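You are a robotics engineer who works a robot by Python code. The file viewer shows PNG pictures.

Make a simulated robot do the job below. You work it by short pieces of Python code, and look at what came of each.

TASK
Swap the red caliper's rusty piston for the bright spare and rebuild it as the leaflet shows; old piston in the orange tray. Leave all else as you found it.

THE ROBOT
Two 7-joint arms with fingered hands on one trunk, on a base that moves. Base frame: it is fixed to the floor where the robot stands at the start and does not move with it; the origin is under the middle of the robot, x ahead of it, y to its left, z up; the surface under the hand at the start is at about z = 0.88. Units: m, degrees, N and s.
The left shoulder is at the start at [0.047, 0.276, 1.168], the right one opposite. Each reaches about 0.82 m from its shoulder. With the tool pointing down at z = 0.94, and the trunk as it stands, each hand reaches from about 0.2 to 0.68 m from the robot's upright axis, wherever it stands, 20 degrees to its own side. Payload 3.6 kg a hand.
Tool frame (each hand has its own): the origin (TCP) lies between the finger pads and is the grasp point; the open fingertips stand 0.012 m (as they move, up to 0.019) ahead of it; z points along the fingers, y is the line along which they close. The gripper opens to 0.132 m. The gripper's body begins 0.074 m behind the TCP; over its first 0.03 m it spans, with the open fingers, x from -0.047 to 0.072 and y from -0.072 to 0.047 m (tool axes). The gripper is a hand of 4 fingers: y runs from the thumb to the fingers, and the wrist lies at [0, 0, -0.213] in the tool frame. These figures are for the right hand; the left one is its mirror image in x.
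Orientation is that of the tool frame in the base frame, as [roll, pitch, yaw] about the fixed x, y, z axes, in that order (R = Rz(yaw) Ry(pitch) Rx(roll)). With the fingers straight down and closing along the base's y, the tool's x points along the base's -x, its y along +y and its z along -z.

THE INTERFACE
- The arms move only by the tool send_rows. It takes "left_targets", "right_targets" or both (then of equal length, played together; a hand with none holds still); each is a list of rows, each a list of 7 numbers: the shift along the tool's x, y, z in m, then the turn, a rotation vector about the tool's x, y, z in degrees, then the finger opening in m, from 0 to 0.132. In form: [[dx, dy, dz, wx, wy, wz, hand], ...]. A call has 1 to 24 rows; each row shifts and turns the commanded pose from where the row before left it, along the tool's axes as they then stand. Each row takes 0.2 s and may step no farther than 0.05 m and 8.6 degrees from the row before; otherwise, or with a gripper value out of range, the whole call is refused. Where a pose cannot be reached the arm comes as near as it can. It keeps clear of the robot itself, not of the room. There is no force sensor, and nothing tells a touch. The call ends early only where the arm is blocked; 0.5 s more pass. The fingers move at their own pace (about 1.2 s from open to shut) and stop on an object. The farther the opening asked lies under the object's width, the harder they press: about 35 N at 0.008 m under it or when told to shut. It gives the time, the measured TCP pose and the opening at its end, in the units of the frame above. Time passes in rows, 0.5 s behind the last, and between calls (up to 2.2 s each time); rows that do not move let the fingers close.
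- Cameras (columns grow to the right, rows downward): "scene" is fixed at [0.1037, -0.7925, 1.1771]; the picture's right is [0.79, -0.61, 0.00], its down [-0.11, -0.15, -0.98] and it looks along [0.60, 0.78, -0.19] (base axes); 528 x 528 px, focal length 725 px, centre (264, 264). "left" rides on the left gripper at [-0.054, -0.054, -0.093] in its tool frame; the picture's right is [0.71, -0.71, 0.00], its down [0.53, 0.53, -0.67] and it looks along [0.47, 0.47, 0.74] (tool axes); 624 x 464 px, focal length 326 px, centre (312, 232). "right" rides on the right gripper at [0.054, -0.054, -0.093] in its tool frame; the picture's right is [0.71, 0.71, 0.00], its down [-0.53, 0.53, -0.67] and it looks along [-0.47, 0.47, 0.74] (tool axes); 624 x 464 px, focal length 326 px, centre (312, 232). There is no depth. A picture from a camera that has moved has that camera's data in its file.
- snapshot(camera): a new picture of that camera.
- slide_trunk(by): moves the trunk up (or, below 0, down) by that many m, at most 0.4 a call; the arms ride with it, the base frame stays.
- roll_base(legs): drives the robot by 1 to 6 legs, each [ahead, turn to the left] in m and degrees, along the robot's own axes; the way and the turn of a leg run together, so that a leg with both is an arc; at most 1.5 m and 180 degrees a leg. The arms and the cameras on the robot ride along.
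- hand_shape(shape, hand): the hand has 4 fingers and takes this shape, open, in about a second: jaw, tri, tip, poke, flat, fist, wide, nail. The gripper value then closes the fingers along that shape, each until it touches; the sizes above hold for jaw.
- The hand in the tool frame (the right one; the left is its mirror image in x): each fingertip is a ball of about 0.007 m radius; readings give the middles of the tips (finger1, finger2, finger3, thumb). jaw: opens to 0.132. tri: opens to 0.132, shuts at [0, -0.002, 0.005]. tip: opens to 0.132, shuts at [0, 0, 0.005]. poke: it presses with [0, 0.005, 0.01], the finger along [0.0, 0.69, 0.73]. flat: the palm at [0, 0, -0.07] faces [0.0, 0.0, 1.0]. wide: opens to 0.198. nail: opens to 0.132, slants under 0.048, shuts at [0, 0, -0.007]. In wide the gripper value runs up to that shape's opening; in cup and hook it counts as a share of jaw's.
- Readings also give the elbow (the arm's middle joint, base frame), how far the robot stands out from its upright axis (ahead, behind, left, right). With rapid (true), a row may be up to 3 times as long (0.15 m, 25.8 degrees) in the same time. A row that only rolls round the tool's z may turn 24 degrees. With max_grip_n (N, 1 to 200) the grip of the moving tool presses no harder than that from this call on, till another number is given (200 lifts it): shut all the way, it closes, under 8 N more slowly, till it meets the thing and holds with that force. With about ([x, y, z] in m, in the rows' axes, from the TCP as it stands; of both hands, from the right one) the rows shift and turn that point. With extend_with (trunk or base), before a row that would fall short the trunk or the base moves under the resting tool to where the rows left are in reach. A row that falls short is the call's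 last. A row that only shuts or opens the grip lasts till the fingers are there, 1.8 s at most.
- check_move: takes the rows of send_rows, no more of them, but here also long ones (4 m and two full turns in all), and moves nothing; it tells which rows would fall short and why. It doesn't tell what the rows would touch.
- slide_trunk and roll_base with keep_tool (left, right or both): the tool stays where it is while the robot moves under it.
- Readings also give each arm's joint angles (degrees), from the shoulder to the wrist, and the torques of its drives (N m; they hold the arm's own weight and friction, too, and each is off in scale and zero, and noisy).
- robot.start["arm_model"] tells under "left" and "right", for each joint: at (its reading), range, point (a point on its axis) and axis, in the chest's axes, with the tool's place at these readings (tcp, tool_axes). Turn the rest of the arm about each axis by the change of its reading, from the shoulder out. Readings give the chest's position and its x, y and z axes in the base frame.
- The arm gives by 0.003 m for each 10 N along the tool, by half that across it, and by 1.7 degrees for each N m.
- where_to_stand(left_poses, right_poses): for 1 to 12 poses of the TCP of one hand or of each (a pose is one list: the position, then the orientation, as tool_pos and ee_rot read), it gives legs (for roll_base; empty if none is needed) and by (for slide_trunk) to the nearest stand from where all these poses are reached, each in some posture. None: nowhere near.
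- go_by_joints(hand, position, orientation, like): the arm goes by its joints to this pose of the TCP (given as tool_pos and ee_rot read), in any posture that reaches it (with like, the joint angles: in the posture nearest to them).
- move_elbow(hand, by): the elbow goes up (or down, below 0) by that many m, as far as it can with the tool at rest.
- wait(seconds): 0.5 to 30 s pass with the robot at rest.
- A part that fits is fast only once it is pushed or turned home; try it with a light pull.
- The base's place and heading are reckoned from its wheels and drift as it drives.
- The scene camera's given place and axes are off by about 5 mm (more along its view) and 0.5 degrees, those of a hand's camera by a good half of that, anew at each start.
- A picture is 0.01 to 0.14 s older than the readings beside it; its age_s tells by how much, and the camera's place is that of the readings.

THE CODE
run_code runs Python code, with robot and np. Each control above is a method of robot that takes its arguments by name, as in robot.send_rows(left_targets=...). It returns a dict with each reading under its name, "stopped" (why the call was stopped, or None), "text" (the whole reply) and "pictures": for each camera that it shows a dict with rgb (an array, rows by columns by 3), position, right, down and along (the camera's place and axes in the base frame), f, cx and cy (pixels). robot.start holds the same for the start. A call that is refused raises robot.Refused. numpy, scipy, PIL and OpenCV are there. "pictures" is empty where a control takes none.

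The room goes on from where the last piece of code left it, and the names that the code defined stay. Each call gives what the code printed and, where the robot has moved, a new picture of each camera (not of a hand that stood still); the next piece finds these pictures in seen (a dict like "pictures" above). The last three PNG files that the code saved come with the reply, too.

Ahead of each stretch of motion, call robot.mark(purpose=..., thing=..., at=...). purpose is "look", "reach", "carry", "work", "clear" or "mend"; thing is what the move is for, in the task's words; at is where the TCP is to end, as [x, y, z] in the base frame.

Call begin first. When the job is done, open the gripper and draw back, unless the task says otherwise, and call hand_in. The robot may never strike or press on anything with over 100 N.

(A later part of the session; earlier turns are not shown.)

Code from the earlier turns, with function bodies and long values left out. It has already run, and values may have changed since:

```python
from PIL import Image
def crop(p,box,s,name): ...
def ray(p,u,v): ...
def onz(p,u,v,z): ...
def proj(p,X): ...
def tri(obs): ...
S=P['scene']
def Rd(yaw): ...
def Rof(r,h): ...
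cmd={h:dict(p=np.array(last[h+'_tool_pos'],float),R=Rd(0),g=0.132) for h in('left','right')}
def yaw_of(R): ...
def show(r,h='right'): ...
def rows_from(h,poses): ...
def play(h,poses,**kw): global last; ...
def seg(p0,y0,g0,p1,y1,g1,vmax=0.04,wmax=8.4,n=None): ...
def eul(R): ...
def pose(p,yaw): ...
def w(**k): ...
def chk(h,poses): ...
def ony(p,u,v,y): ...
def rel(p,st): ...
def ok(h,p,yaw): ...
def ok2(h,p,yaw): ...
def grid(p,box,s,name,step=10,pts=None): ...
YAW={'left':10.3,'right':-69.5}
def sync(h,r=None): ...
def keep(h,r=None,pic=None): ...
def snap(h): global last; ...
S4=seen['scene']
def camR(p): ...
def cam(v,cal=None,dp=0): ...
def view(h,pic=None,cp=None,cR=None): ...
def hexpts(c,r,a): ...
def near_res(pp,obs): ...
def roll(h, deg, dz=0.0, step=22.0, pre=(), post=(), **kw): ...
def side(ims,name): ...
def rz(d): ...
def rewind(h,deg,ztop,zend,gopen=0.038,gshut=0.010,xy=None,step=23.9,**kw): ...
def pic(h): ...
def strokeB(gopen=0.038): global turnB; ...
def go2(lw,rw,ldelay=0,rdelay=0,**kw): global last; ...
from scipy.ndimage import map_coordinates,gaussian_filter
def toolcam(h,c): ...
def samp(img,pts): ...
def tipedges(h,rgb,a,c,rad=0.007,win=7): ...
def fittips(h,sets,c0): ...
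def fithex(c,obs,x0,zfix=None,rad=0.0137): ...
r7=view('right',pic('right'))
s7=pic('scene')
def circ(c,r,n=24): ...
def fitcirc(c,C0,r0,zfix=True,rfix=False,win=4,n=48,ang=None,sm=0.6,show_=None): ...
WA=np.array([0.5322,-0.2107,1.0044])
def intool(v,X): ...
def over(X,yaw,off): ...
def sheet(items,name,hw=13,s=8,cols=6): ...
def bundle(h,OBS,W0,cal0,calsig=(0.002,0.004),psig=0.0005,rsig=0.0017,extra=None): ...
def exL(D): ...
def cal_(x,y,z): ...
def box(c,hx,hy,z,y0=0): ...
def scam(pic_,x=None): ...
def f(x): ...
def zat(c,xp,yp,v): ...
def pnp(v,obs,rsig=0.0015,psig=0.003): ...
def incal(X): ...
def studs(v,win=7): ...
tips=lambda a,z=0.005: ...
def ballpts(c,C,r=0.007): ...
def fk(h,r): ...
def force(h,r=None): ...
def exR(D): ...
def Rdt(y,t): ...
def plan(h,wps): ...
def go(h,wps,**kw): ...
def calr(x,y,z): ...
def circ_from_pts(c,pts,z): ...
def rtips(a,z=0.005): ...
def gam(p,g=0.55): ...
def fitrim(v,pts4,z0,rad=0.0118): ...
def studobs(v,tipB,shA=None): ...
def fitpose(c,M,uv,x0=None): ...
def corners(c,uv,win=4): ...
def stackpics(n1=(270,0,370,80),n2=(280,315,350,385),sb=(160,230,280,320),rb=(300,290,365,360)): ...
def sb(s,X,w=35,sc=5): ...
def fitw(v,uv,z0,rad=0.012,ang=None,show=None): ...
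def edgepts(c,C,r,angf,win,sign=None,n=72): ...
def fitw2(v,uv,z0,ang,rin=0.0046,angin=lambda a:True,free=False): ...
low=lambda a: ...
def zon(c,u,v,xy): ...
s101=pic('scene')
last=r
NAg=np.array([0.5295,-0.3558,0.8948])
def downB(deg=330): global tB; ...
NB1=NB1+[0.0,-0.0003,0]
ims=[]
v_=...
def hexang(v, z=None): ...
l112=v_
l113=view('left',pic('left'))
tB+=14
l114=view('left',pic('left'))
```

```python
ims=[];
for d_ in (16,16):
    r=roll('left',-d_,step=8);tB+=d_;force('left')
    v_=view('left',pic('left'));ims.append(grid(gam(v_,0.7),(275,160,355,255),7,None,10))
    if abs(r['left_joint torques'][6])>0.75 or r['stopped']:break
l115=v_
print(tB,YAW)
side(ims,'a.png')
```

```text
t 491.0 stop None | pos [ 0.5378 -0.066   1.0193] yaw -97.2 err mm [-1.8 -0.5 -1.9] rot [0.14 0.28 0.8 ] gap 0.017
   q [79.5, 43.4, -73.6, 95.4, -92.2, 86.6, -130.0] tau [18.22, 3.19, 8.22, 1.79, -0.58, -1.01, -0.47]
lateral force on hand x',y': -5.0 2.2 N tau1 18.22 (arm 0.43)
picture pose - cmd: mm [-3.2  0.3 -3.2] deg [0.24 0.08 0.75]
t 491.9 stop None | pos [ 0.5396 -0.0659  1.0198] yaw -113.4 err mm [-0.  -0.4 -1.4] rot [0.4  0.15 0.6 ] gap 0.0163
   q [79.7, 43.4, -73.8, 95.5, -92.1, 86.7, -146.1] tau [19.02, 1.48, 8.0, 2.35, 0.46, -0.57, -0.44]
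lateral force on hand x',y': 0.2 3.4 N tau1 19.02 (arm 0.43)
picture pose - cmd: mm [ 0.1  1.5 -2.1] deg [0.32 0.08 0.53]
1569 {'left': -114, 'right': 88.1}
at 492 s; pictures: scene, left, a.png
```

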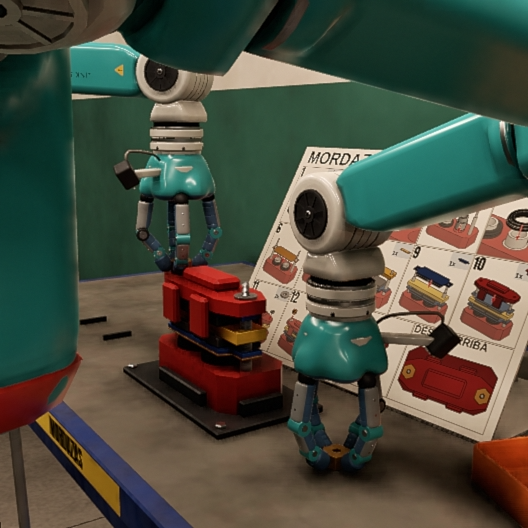

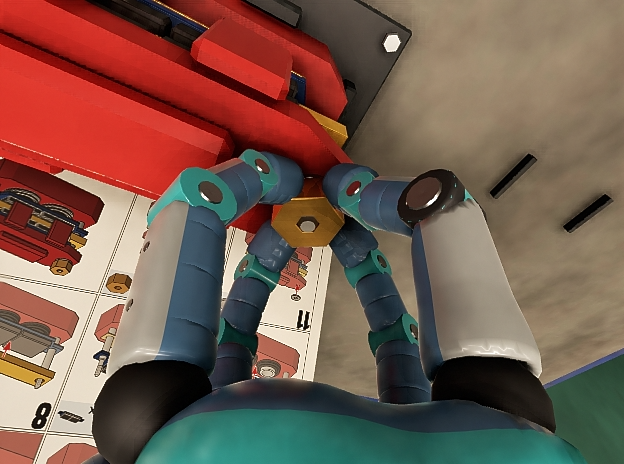

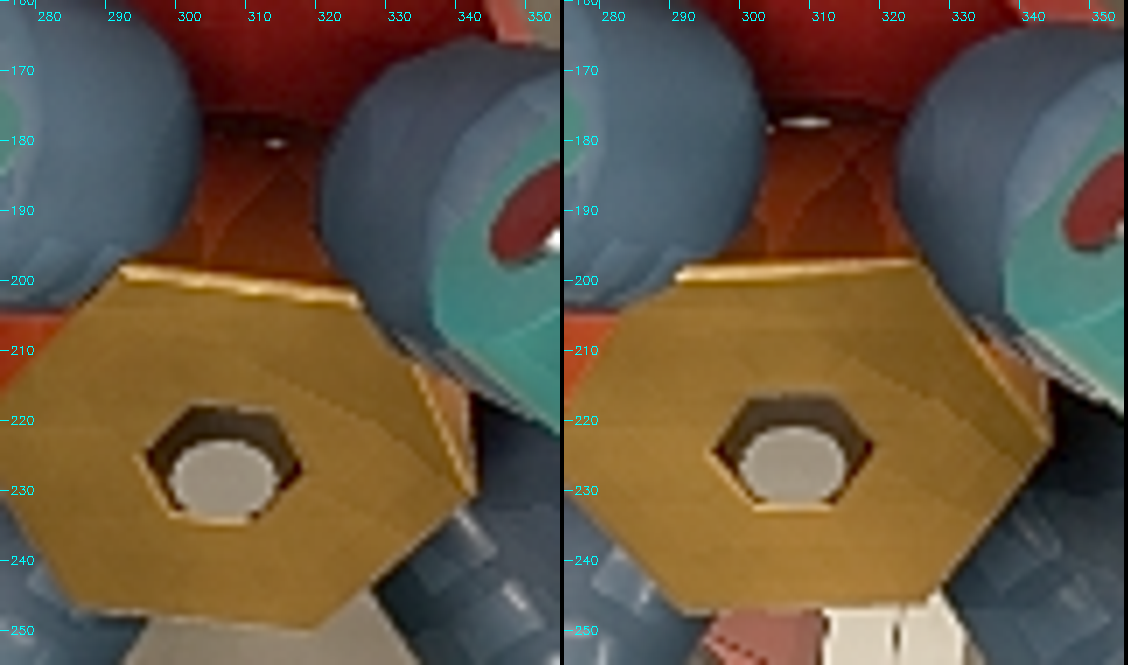

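```python
LW=np.array([0.47,0.16,1.10])
robot.mark(purpose='clear',thing='nut',at=list(LW))
r=go('left',[(None,None,0.028),(cmd['left']['p']+[0,0,0.004],None,0.04),(np.r_[NB1[:2],1.06],None,0.046,0.02),([0.52,0.0,1.085],-100,0.06,0.04),(LW,-70,0.08,0.045)])
NA1=np.array([0.5319,-0.2125,1.020])
robot.mark(purpose='carry',thing='nut',at=list(NA1))
r=go('right',[(NAg+[0,0,0.012],None,None,0.012),(NAg+[0,0,0.085],108,None,0.03),([0.53,-0.335,1.045],128,None,0.03),([0.531,-0.27,1.06],146,None,0.03),(NA1+[0,-0.004,0.033],162,None,0.025),(NA1+[0,0,0.0195],None,None,0.006)])
r71=view('right',pic('right'));s113=pic('scene')
side([grid(gam(v_,0.7),(265,125,365,250),5,None,10) for v_ in [r7,r71]],'a.png')
side([sb(s7,WA+[0,0,0.025],28,12),sb(s113,WA+[0,0,0.025],28,12)],'b.png')
side([grid(gam(v,0.7),(160,245,205,285),12,None,10) for v in (S4,s113)],'c.png')
print(cam(r71)['right'].round(2))
```

```text
t 495.8 stop None | pos [0.4709 0.156  1.0962] yaw -70.2 err mm [ 0.9 -4.  -3.8] rot [-0.03  0.09 -0.2 ] gap 0.0797
   q [75.4, 80.7, -67.4, 104.7, -80.9, 89.2, -129.7] tau [11.73, 4.94, 6.28, 1.47, 0.03, -0.09, 0.15]
t 499.7 stop None | pos [ 0.5322 -0.2126  1.0396] yaw 162.0 err mm [ 0.3 -0.1  0.1] rot [ 0.13  0.06 -0.  ] gap 0.0229
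   q [92.2, 23.0, -79.3, 85.0, 94.1, -83.9, -162.0] tau [16.34, 4.65, 5.81, -0.09, -0.08, 0.05, 0.05]
picture pose - cmd: mm [0.9 0.7 1.1] deg [-0.05  0.28 -0.06]
[ 0.45 -0.89 -0.  ]
at 500 s; pictures: scene, right, left, a.png, b.png, c.png
```

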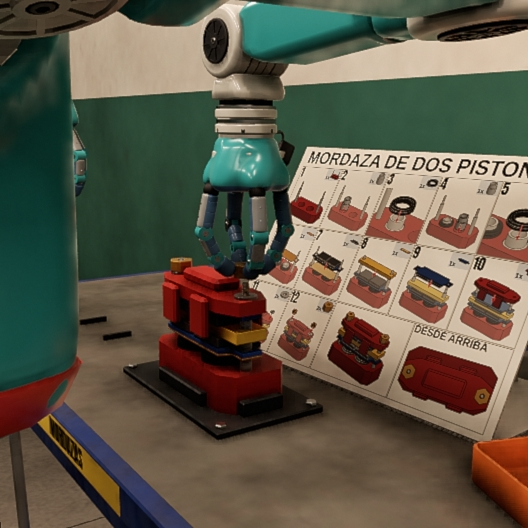

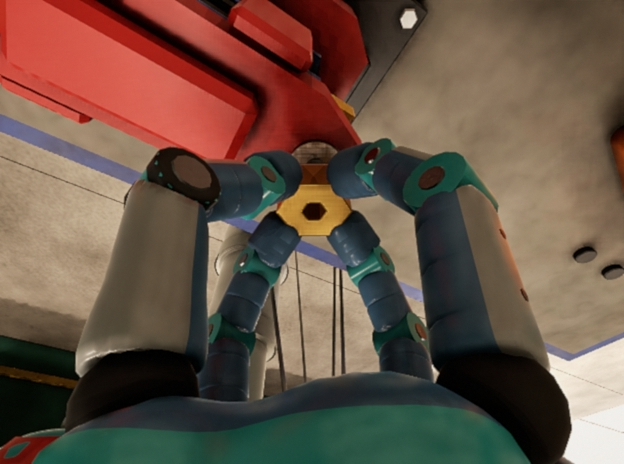

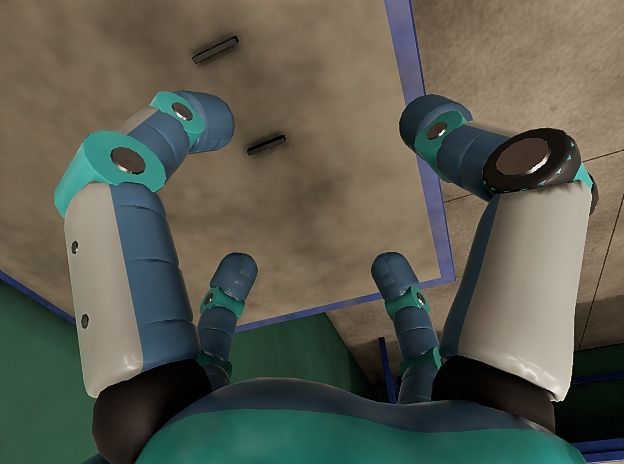

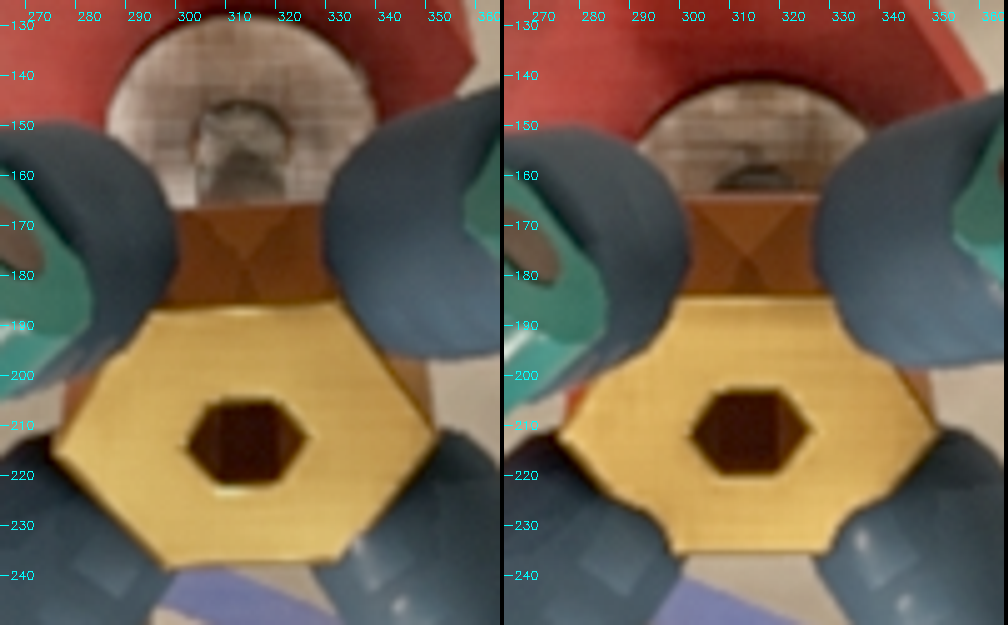

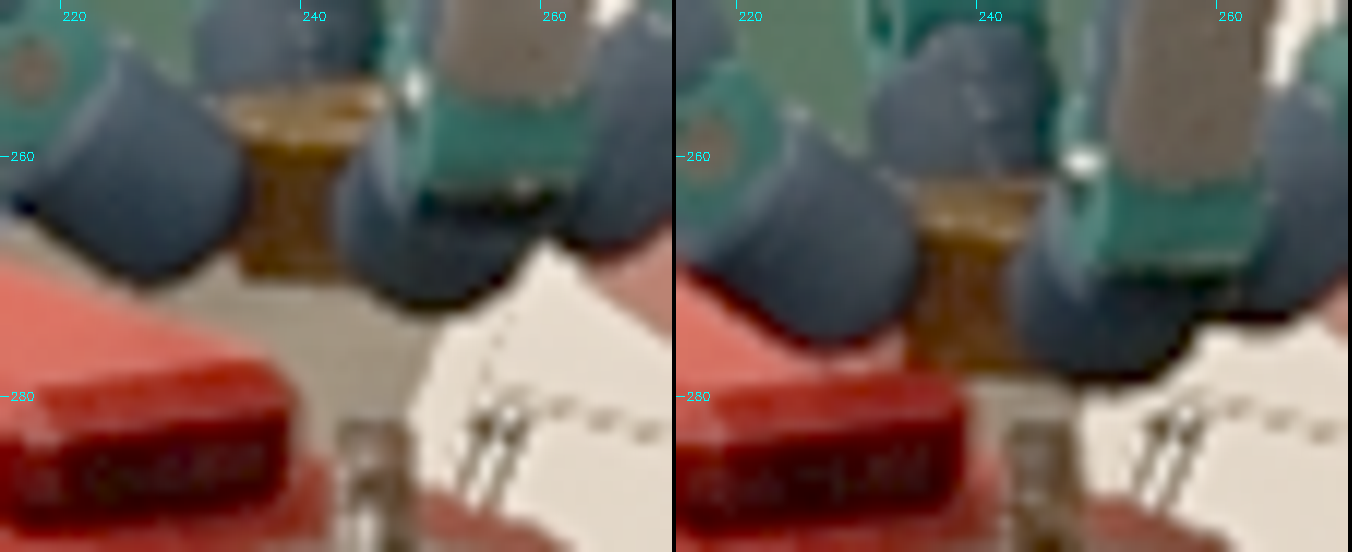

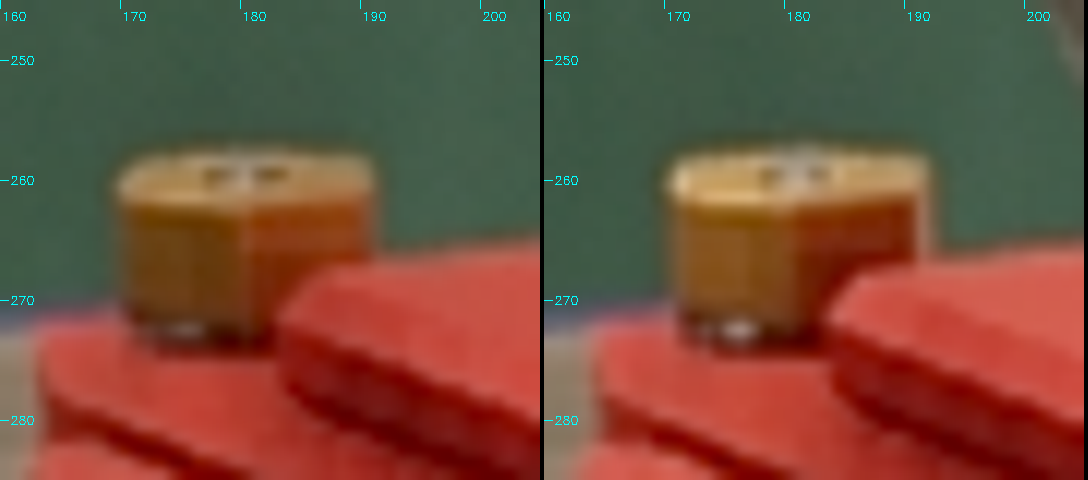

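```python
bb=(110,330,340,445)
a=grid(gam(s101),bb,4,None,20);b=grid(gam(s113),bb,4,None,20)
d=np.clip(128+2*(a.astype(int)-b),0,255).astype(np.uint8)
Image.fromarray(np.concatenate([b,d],0)).save('a.png')
side([grid(gam(s_,0.7),(228,255,268,305),16,None,5) for s_ in (s101,s113)],'b.png')
side([grid(gam(r71,0.7),(285,135,345,190),12,None,5)],'c.png')
```

```text
at 500 s; pictures: a.png, b.png, c.png
```

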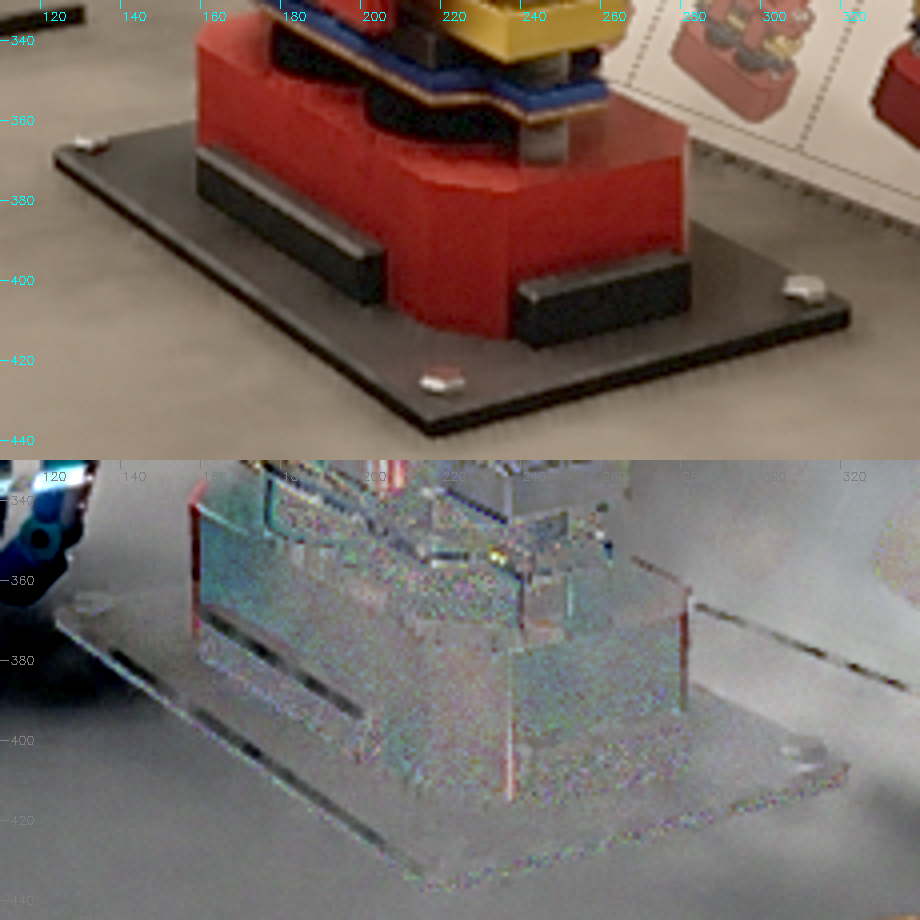

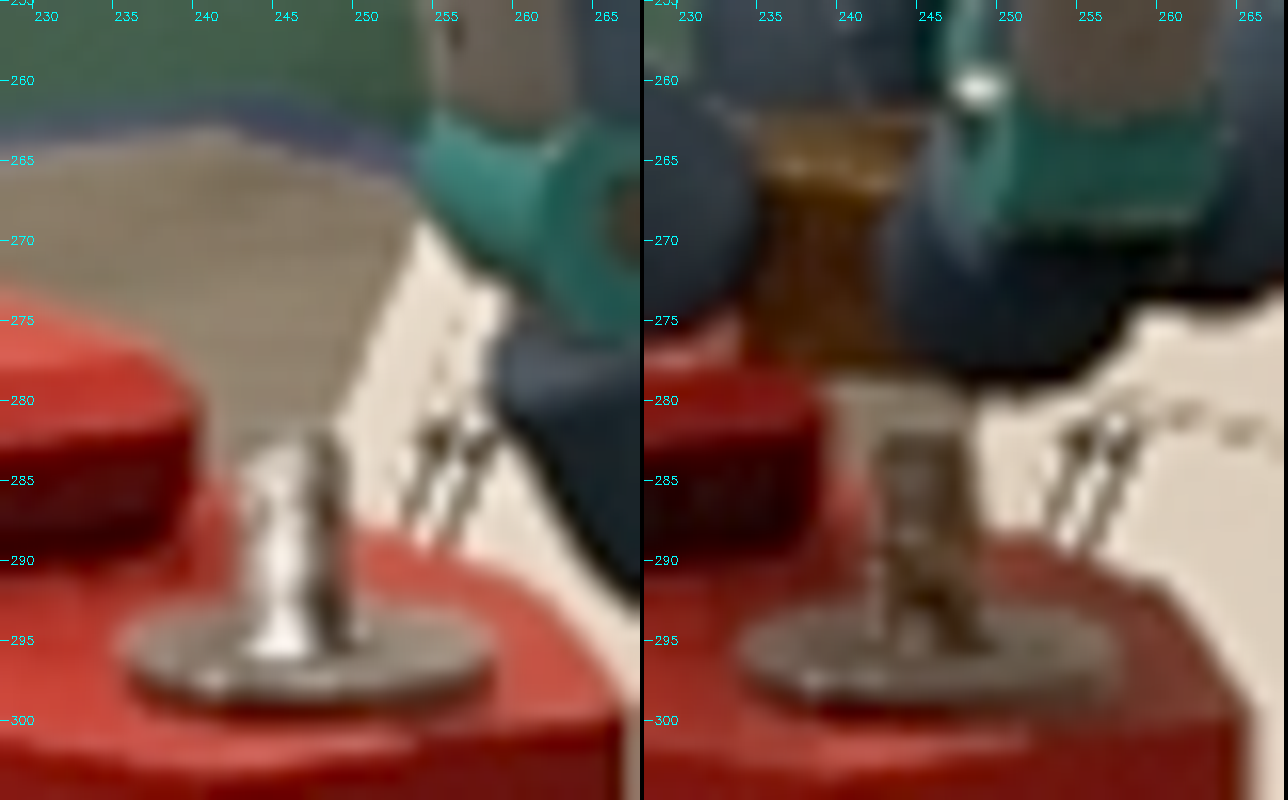

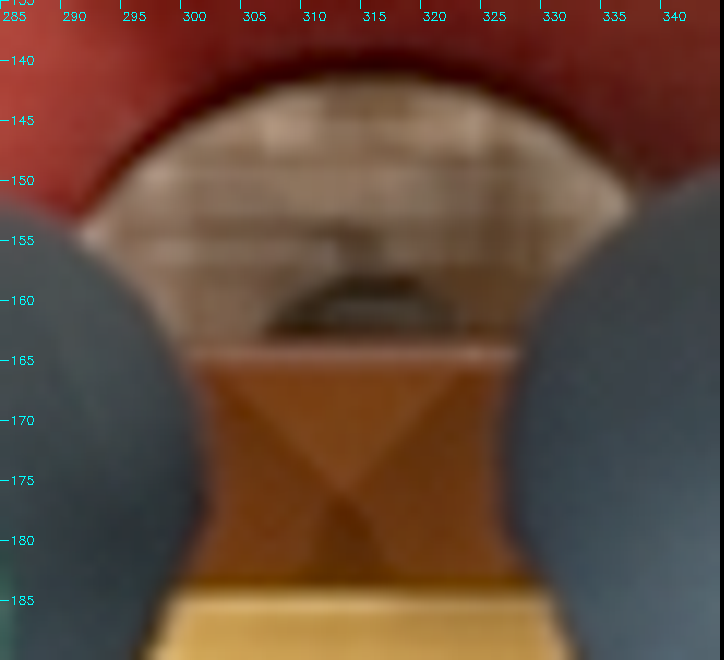

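```python
c=cam(r71)
xn,e_=fithex(c,np.array([(297,184.3),(333,184.3),(352.5,211.3),(331,236.2),(297.5,236.2),(275.5,212)]),[0.532,-0.2125,1.04,57],rad=0.01386);print(xn,e_,(intool(r71,xn[:3])*1000).round(1))
for dz_ in (0.030,0.031,0.032):
    for zt in (xn[2],xn[2]+0.001):
        N_=onz(c,314.1,211.3,zt);zb=zt-dz_
        fw=np.r_[c['along'][:2],0];fw/=np.linalg.norm(fw)
        W1=onz(c,315.5,141.3,zb)+fw*0.012;W2=onz(c,315.3,160.0,zb)+fw*0.0035
        print(dz_,((W1-N_)[:2]*1000).round(2),((W2-N_)[:2]*1000).round(2))
```

```text
[ 0.5299 -0.2136  1.0371 56.9894] 2.43 [-1.6  1.7  2.4]
0.03 [ 1.12 -0.08] [ 1.   -0.14]
0.03 [ 0.86 -0.21] [ 0.8  -0.23]
0.031 [ 0.69 -0.32] [ 0.5 -0.4]
0.031 [ 0.42 -0.45] [ 0.3 -0.5]
0.032 [ 0.25 -0.55] [ 0.01 -0.67]
0.032 [-0.01 -0.68] [-0.19 -0.76]
at 500 s; pictures: none, as the robot has not moved
```

```python
NA1=NA1+[-0.0001,-0.0006,0]
r=go('right',[(np.r_[NA1[:2],1.036],None,None,0.002),(np.r_[NA1[:2],1.029],None,None,0.002)])
force('right')
r72=view('right',pic('right'));s114=pic('scene')
side([grid(gam(r72,0.7),(265,135,365,250),5.6,None,10),sb(s114,WA+[0,0,0.02],28,12)],'a.png')
```

```text
t 501.4 stop None | pos [ 0.5321 -0.2132  1.0284] yaw 162.0 err mm [ 0.3 -0.1 -0.6] rot [ 0.13  0.06 -0.  ] gap 0.0229
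   q [91.1, 22.6, -80.0, 85.0, 93.0, -83.1, -161.9] tau [15.89, 4.2, 6.07, -0.03, 0.01, 0.23, 0.05]
lateral force on hand x',y': 0.1 -1.1 N tau1 15.89 (arm 0.39)
picture pose - cmd: mm [ 1.1  0.9 -0.2] deg [-0.04  0.23 -0.14]
at 501 s; pictures: scene, right, a.png
```

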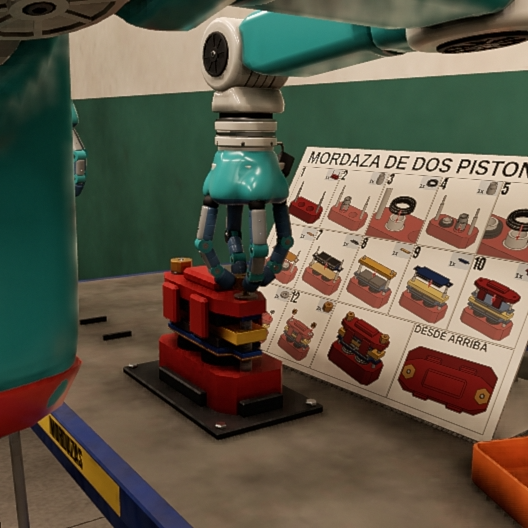

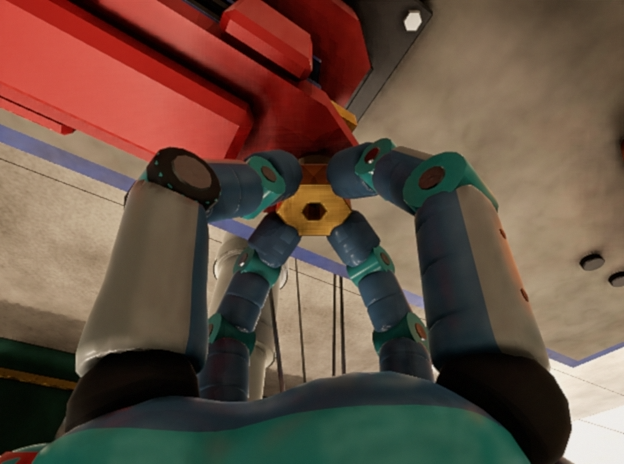

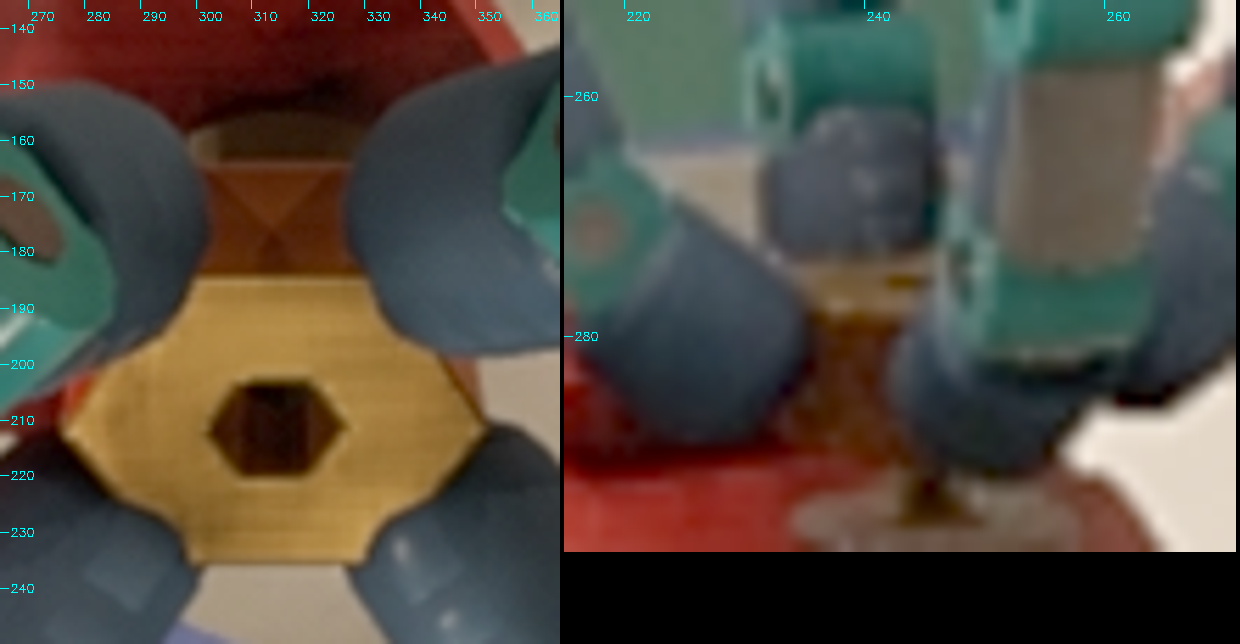

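```python
NA1=NA1+[0,-0.0003,0]
robot.mark(purpose='work',thing='nut',at=list(NA1))
r=go('right',[(np.r_[NA1[:2],1.0232],None,None,0.002)])
force('right');t1=r['right_joint torques'][0]
r73=view('right',pic('right'));s115=pic('scene')
ims=[grid(gam(r73,0.7),(270,155,360,250),5,None,10)]
if t1<15.3:
    r=roll('right',-330,dz=-0.0011,step=23.6);tA=330;force('right')
    r74=view('right',pic('right'));s116=pic('scene')
    ims+=[grid(gam(r74,0.7),(270,155,360,250),5,None,10),sb(s116,WA+[0,0,0.02],28,10)]
side(ims,'a.png')
```

```text
t 502.5 stop None | pos [ 0.5316 -0.2131  1.0265] yaw 161.9 err mm [-0.2  0.3  3.3] rot [ 0.19 -0.06 -0.1 ] gap 0.023
   q [90.8, 22.6, -80.1, 85.2, 92.6, -82.8, -161.8] tau [13.6, 2.47, 4.21, 0.4, 0.25, 0.3, 0.01]
lateral force on hand x',y': 1.3 -1.3 N tau1 13.60 (arm 0.39)
picture pose - cmd: mm [ 0.8 -0.4  3.2] deg [0.07 0.12 0.06]
t 505.8 stop None | pos [ 0.5324 -0.213   1.0245] yaw -167.9 err mm [0.6 0.4 2.4] rot [0.06 0.22 0.1 ] gap 0.0236
   q [99.1, 23.2, -91.1, 84.9, 102.2, -73.7, 166.6] tau [13.51, 2.76, 4.07, -0.75, 0.16, 0.26, 0.05]
lateral force on hand x',y': 0.8 -1.2 N tau1 13.51 (arm 0.39)
picture pose - cmd: mm [0.2 0.9 3.6] deg [-0.1   0.25  0.15]
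at 506 s; pictures: scene, right, a.png
```

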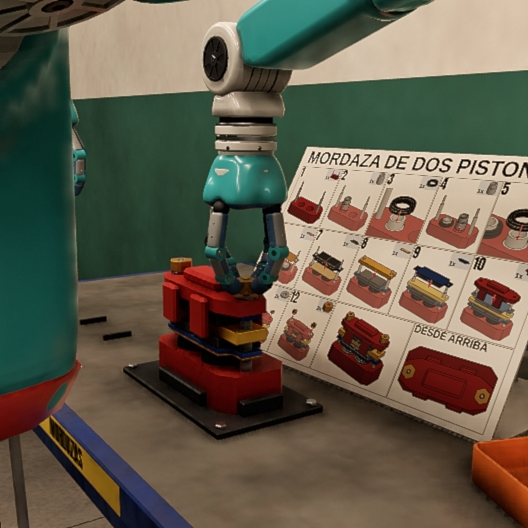

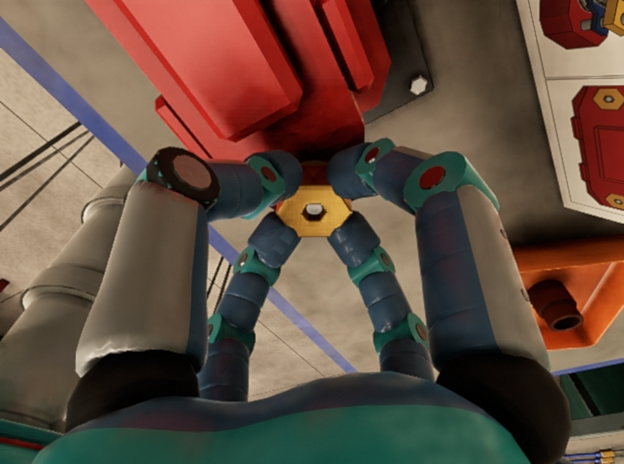

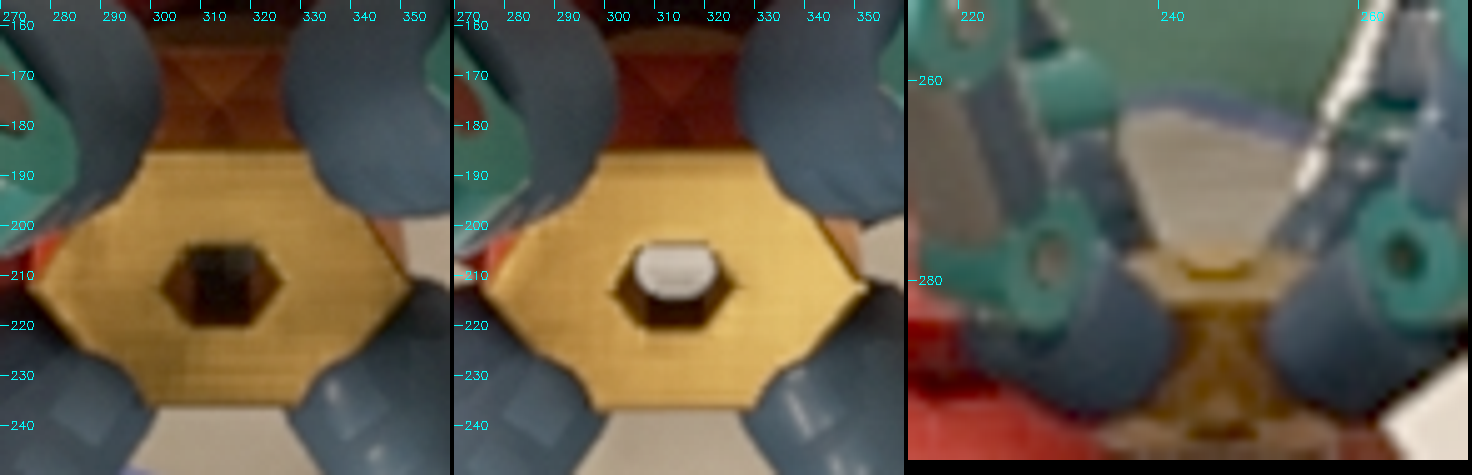

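```python
NA1=NA1+[0.0002,-0.0003,0]
def downA(deg=330,rw=330):
    global tA
    z=1.0246-tA/360*0.00125
    rewind('right',rw,max(z+0.0055,1.0275),z,gopen=0.038,xy=NA1[:2])
    r=roll('right',-deg,dz=-0.0016*deg/330,step=23.6);tA+=deg
    F=force('right');print('turned',tA)
    return view('right',pic('right')),F
ims=[]
for k_ in range(3):
    v_,F_=downA();ims.append(grid(gam(v_,0.7),(270,155,360,250),5,None,10))
    if abs(last['right_joint torques'][6])>0.2 or last['stopped'] or np.linalg.norm(F_)>9:break
    NA1=NA1+np.clip(F_*0.00015,-0.0007,0.0007)
side(ims,'a.png')
```

```text
t 512.3 stop None | pos [ 0.5328 -0.2126  1.0226] yaw 162.3 err mm [ 0.8  1.1 -0.9] rot [-0.06  0.13  0.3 ] gap 0.0197
   q [91.1, 22.6, -80.8, 85.2, 92.9, -82.4, -162.0] tau [17.19, 5.25, 6.5, -0.47, -0.14, -0.27, -0.01]
t 515.5 stop None | pos [ 0.5319 -0.2136  1.0203] yaw -167.9 err mm [-0.1  0.1 -1.6] rot [-0.04  0.2   0.1 ] gap 0.0197
   q [97.9, 23.2, -90.1, 85.0, 100.9, -74.5, 166.9] tau [17.84, 5.79, 6.86, -2.35, -0.58, 0.18, 0.08]
lateral force on hand x',y': -2.8 -0.9 N tau1 17.84 (arm 0.39)
turned 660
picture pose - cmd: mm [ 1.7 -0.2  0.1] deg [-0.19  0.28  0.18]
t 521.8 stop None | pos [ 0.5325 -0.213   1.0222] yaw 162.0 err mm [ 0.9  0.8 -0.1] rot [0.03 0.1  0.  ] gap 0.0236
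   q [90.2, 22.4, -80.1, 85.0, 92.1, -83.0, -161.8] tau [18.7, 4.89, 7.79, 0.0, 0.08, -0.15, 0.05]
t 525.1 stop None | pos [ 0.5323 -0.2125  1.0227] yaw -168.0 err mm [0.7 1.3 2. ] rot [-0.31  0.04  0.  ] gap 0.0236
   q [96.3, 23.0, -87.8, 85.1, 98.7, -76.7, 167.6] tau [18.54, 5.13, 7.47, -0.73, -0.05, 0.04, -0.04]
lateral force on hand x',y': -0.2 -0.2 N tau1 18.54 (arm 0.39)
turned 990
picture pose - cmd: mm [1.  1.4 0.8] deg [-0.47  0.05  0.15]
t 531.3 stop None | pos [ 0.532  -0.2131  1.0231] yaw 162.0 err mm [0.5 0.7 1.9] rot [-0.22 -0.03 -0.  ] gap 0.0197
   q [90.3, 22.3, -79.8, 85.1, 91.9, -83.5, -161.6] tau [14.82, 3.05, 5.19, 0.28, -0.05, 0.18, 0.06]
t 534.6 stop None | pos [ 0.5316 -0.2132  1.0204] yaw -168.1 err mm [0.1 0.6 0.8] rot [-0.04  0.2  -0.1 ] gap 0.0205
   q [93.9, 22.7, -85.6, 84.9, 96.3, -78.1, 167.8] tau [16.35, 3.15, 5.75, -0.4, 0.36, -0.05, 0.09]
lateral force on hand x',y': 1.7 0.3 N tau1 16.35 (arm 0.39)
turned 1320
picture pose - cmd: mm [ 2.1 -0.6  0.8] deg [-0.06  0.19 -0.06]
at 535 s; pictures: scene, right, a.png
```

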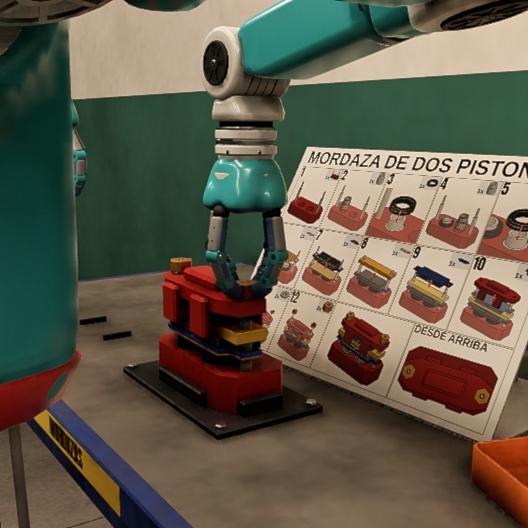

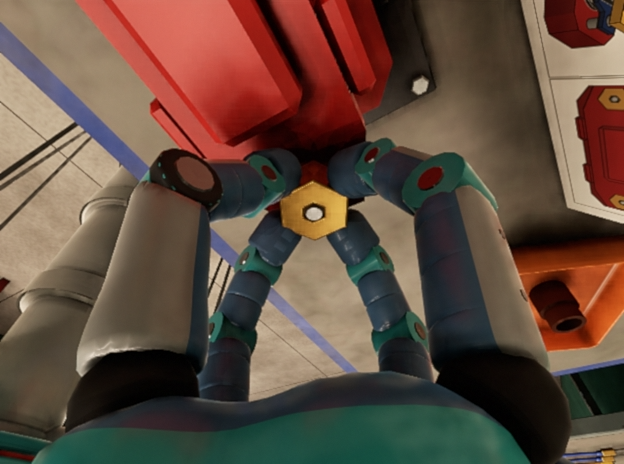

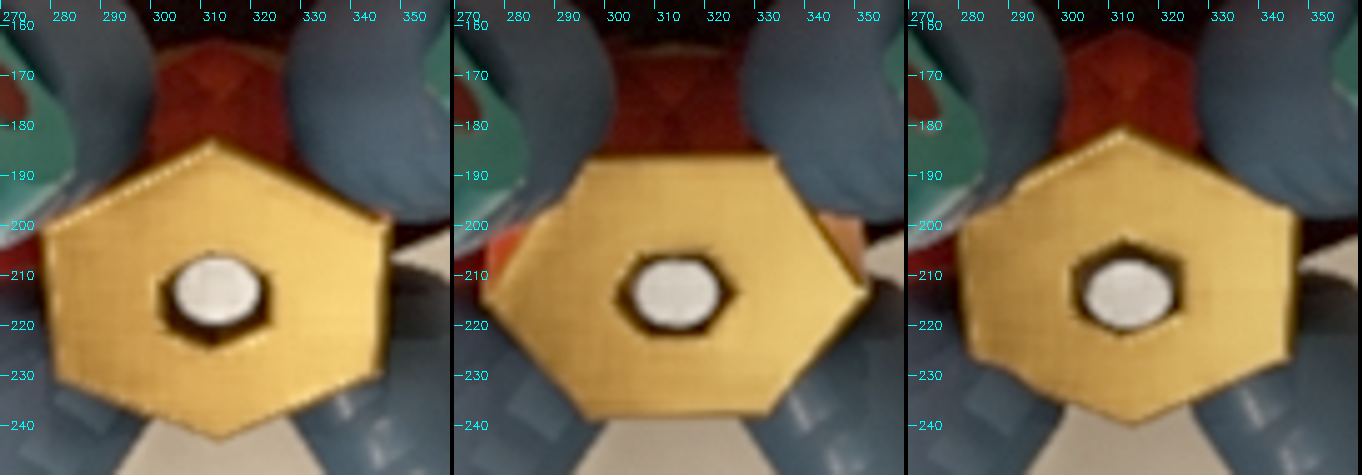

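```python
rewind('right',300,1.0275,1.0198,gopen=0.038,xy=NA1[:2])
ims=[]
for d_ in (141,47,47,47):
    r=roll('right',-d_,dz=-0.0002,step=23.6);tA+=d_;force('right')
    v_=view('right',pic('right'));ims.append(grid(gam(v_,0.7),(270,155,360,250),4,None,10))
    if abs(r['right_joint torques'][6])>0.17 or r['stopped']:break
print(tA,YAW)
side(ims,'a.png')
```

```text
t 540.8 stop None | pos [ 0.5328 -0.2132  1.019 ] yaw 131.9 err mm [ 1.   0.6 -0.8] rot [-0.13  0.15 -0.1 ] gap 0.0239
   q [89.6, 22.3, -79.7, 85.2, 91.5, -83.3, -131.6] tau [19.86, 4.71, 8.5, 0.09, 0.16, -0.32, 0.08]
t 542.5 stop None | pos [ 0.5318 -0.2134  1.0187] yaw -9.0 err mm [ 0.   0.4 -0.9] rot [-0.08  0.11  0.  ] gap 0.0239
   q [91.0, 22.4, -81.3, 85.1, 92.9, -82.0, 9.3] tau [20.08, 5.6, 9.61, -0.88, 0.1, 0.09, 0.01]
lateral force on hand x',y': 0.5 -0.4 N tau1 20.08 (arm 0.39)
picture pose - cmd: mm [-0.  -0.  -0.1] deg [-0.06  0.04  0.  ]
t 543.4 stop None | pos [ 0.5323 -0.2134  1.0186] yaw -55.6 err mm [ 0.5  0.4 -0.8] rot [-0.09  0.3   0.4 ] gap 0.0241
   q [90.9, 22.3, -81.7, 84.8, 93.0, -81.6, 55.6] tau [20.52, 6.97, 9.08, -1.28, -0.24, -0.38, 0.15]
lateral force on hand x',y': -1.2 1.7 N tau1 20.52 (arm 0.39)
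picture pose - cmd: mm [ 0.7  1.2 -0.4] deg [-0.09  0.16  0.52]
t 544.3 stop None | pos [ 0.533  -0.2108  1.0202] yaw -102.6 err mm [1.2 3.  1. ] rot [ 0.2  -0.04  0.4 ] gap 0.0249
   q [91.4, 22.2, -82.3, 84.7, 93.2, -80.7, 102.7] tau [18.75, 6.14, 6.57, -0.56, 0.69, -1.66, 0.41]
lateral force on hand x',y': 2.9 8.0 N tau1 18.75 (arm 0.39)
picture pose - cmd: mm [2.6 4.  1.6] deg [ 0.09 -0.    0.41]
1555 {'left': -70, 'right': -103}
at 544 s; pictures: scene, right, a.png
```

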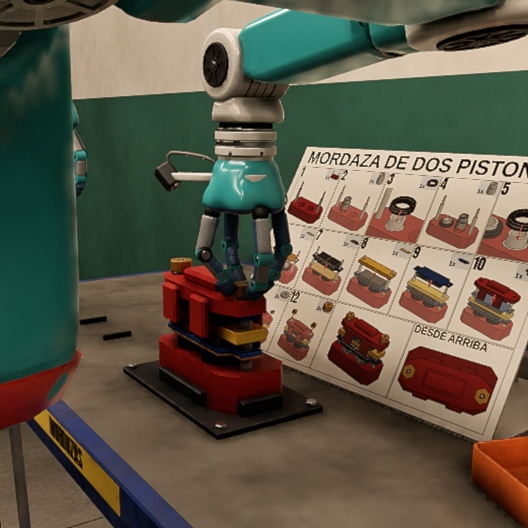

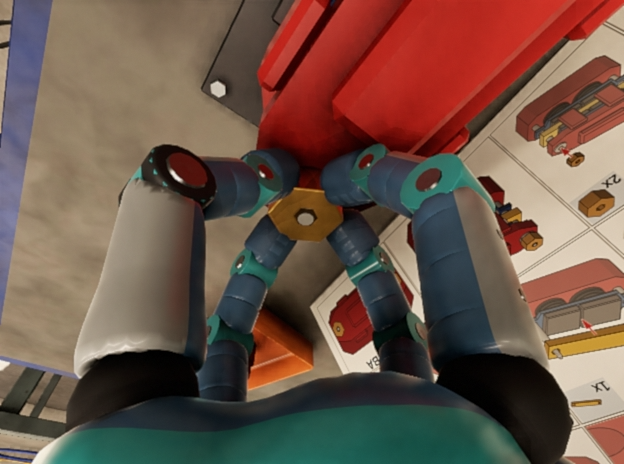

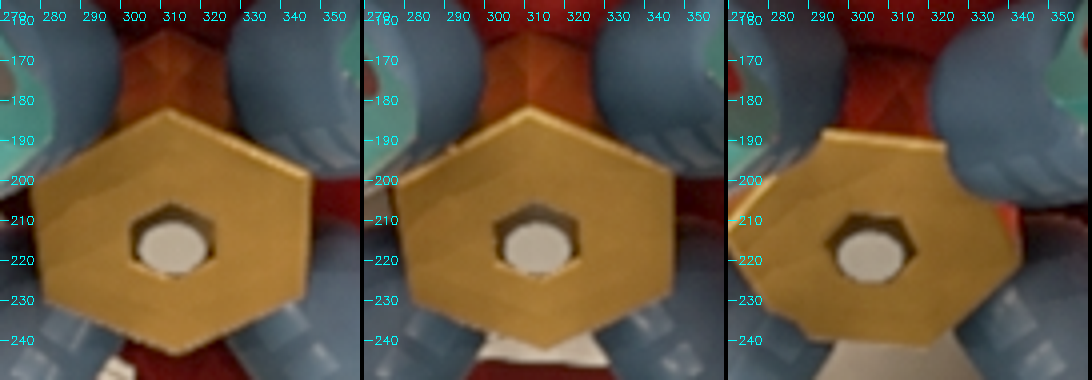

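```python
RW=np.array([0.48,-0.40,1.12])
robot.mark(purpose='clear',thing='nut',at=list(RW))
r=go('right',[(None,None,0.03),(cmd['right']['p']+[0,0,0.005],None,0.042),(np.r_[NA1[:2],1.06],None,0.05,0.02),([0.52,-0.26,1.10],-70,0.07,0.04),(RW,-20,0.09,0.04)])
r80=view('right',pic('right'));s120=pic('scene')
bb=(140,240,300,420)
side([grid(gam(S4),bb,4.7,None,20),grid(gam(s120),bb,4.7,None,20)],'a.png')
side([gam(S,0.8)['rgb'],gam(s120,0.8)['rgb']],'b.png')
```

```text
t 549.0 stop None | pos [ 0.478  -0.3991  1.1202] yaw -20.0 err mm [-2.   0.9  0.2] rot [-0.38  0.14 -0.  ] gap 0.0886
   q [88.2, 58.8, -68.1, 124.6, 102.3, -90.8, 25.0] tau [12.62, 3.34, 5.13, -0.88, -0.07, 0.05, 0.02]
picture pose - cmd: mm [-0.5  0.1  0.2] deg [-0.26  0.08 -0.02]
at 549 s; pictures: scene, right, a.png, b.png
```

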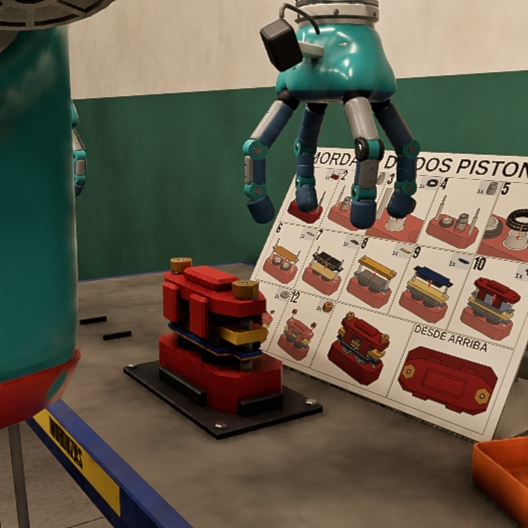

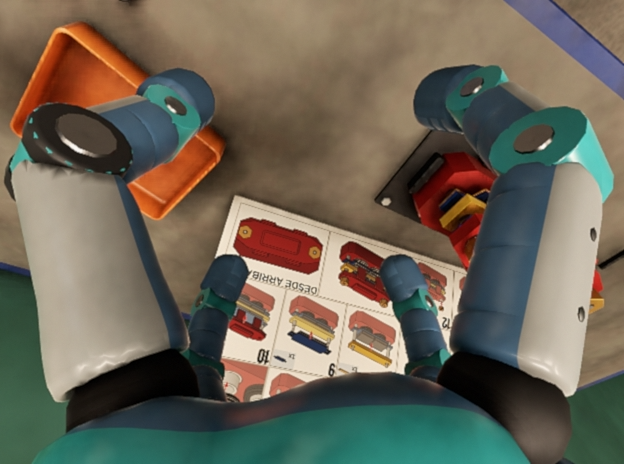

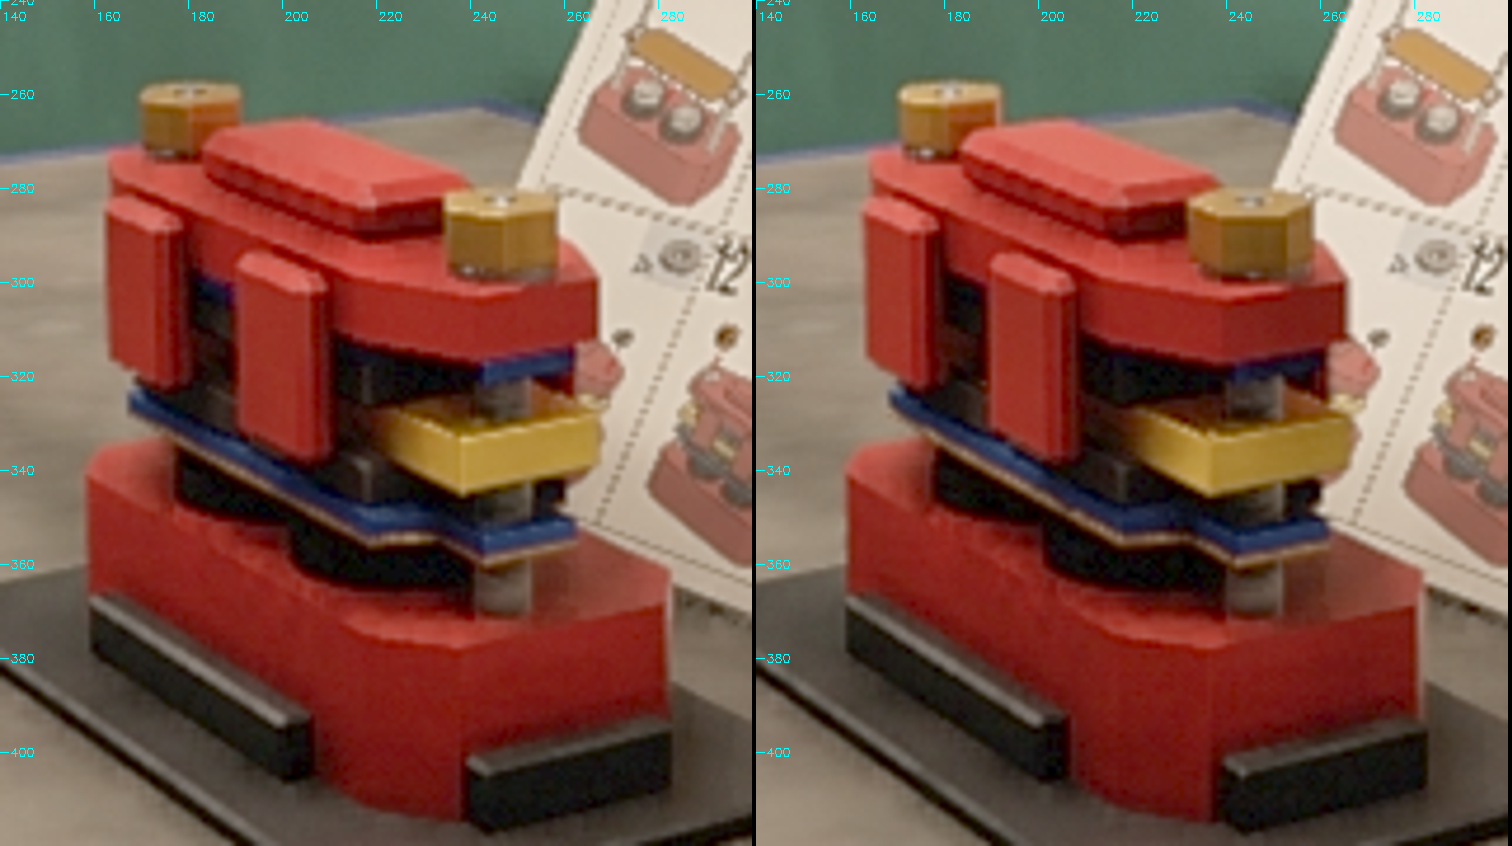

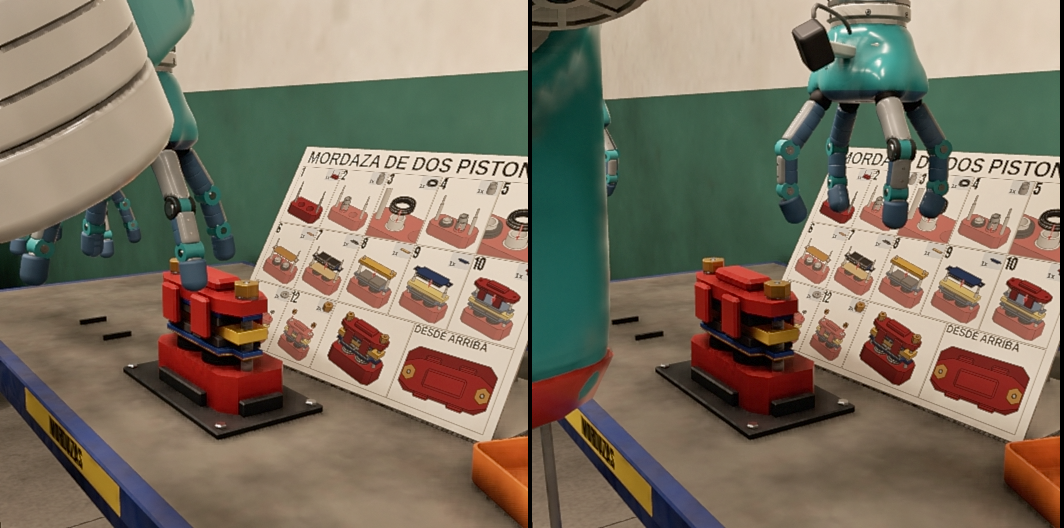

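Request:
hand_in()

```text
Handed in.
```

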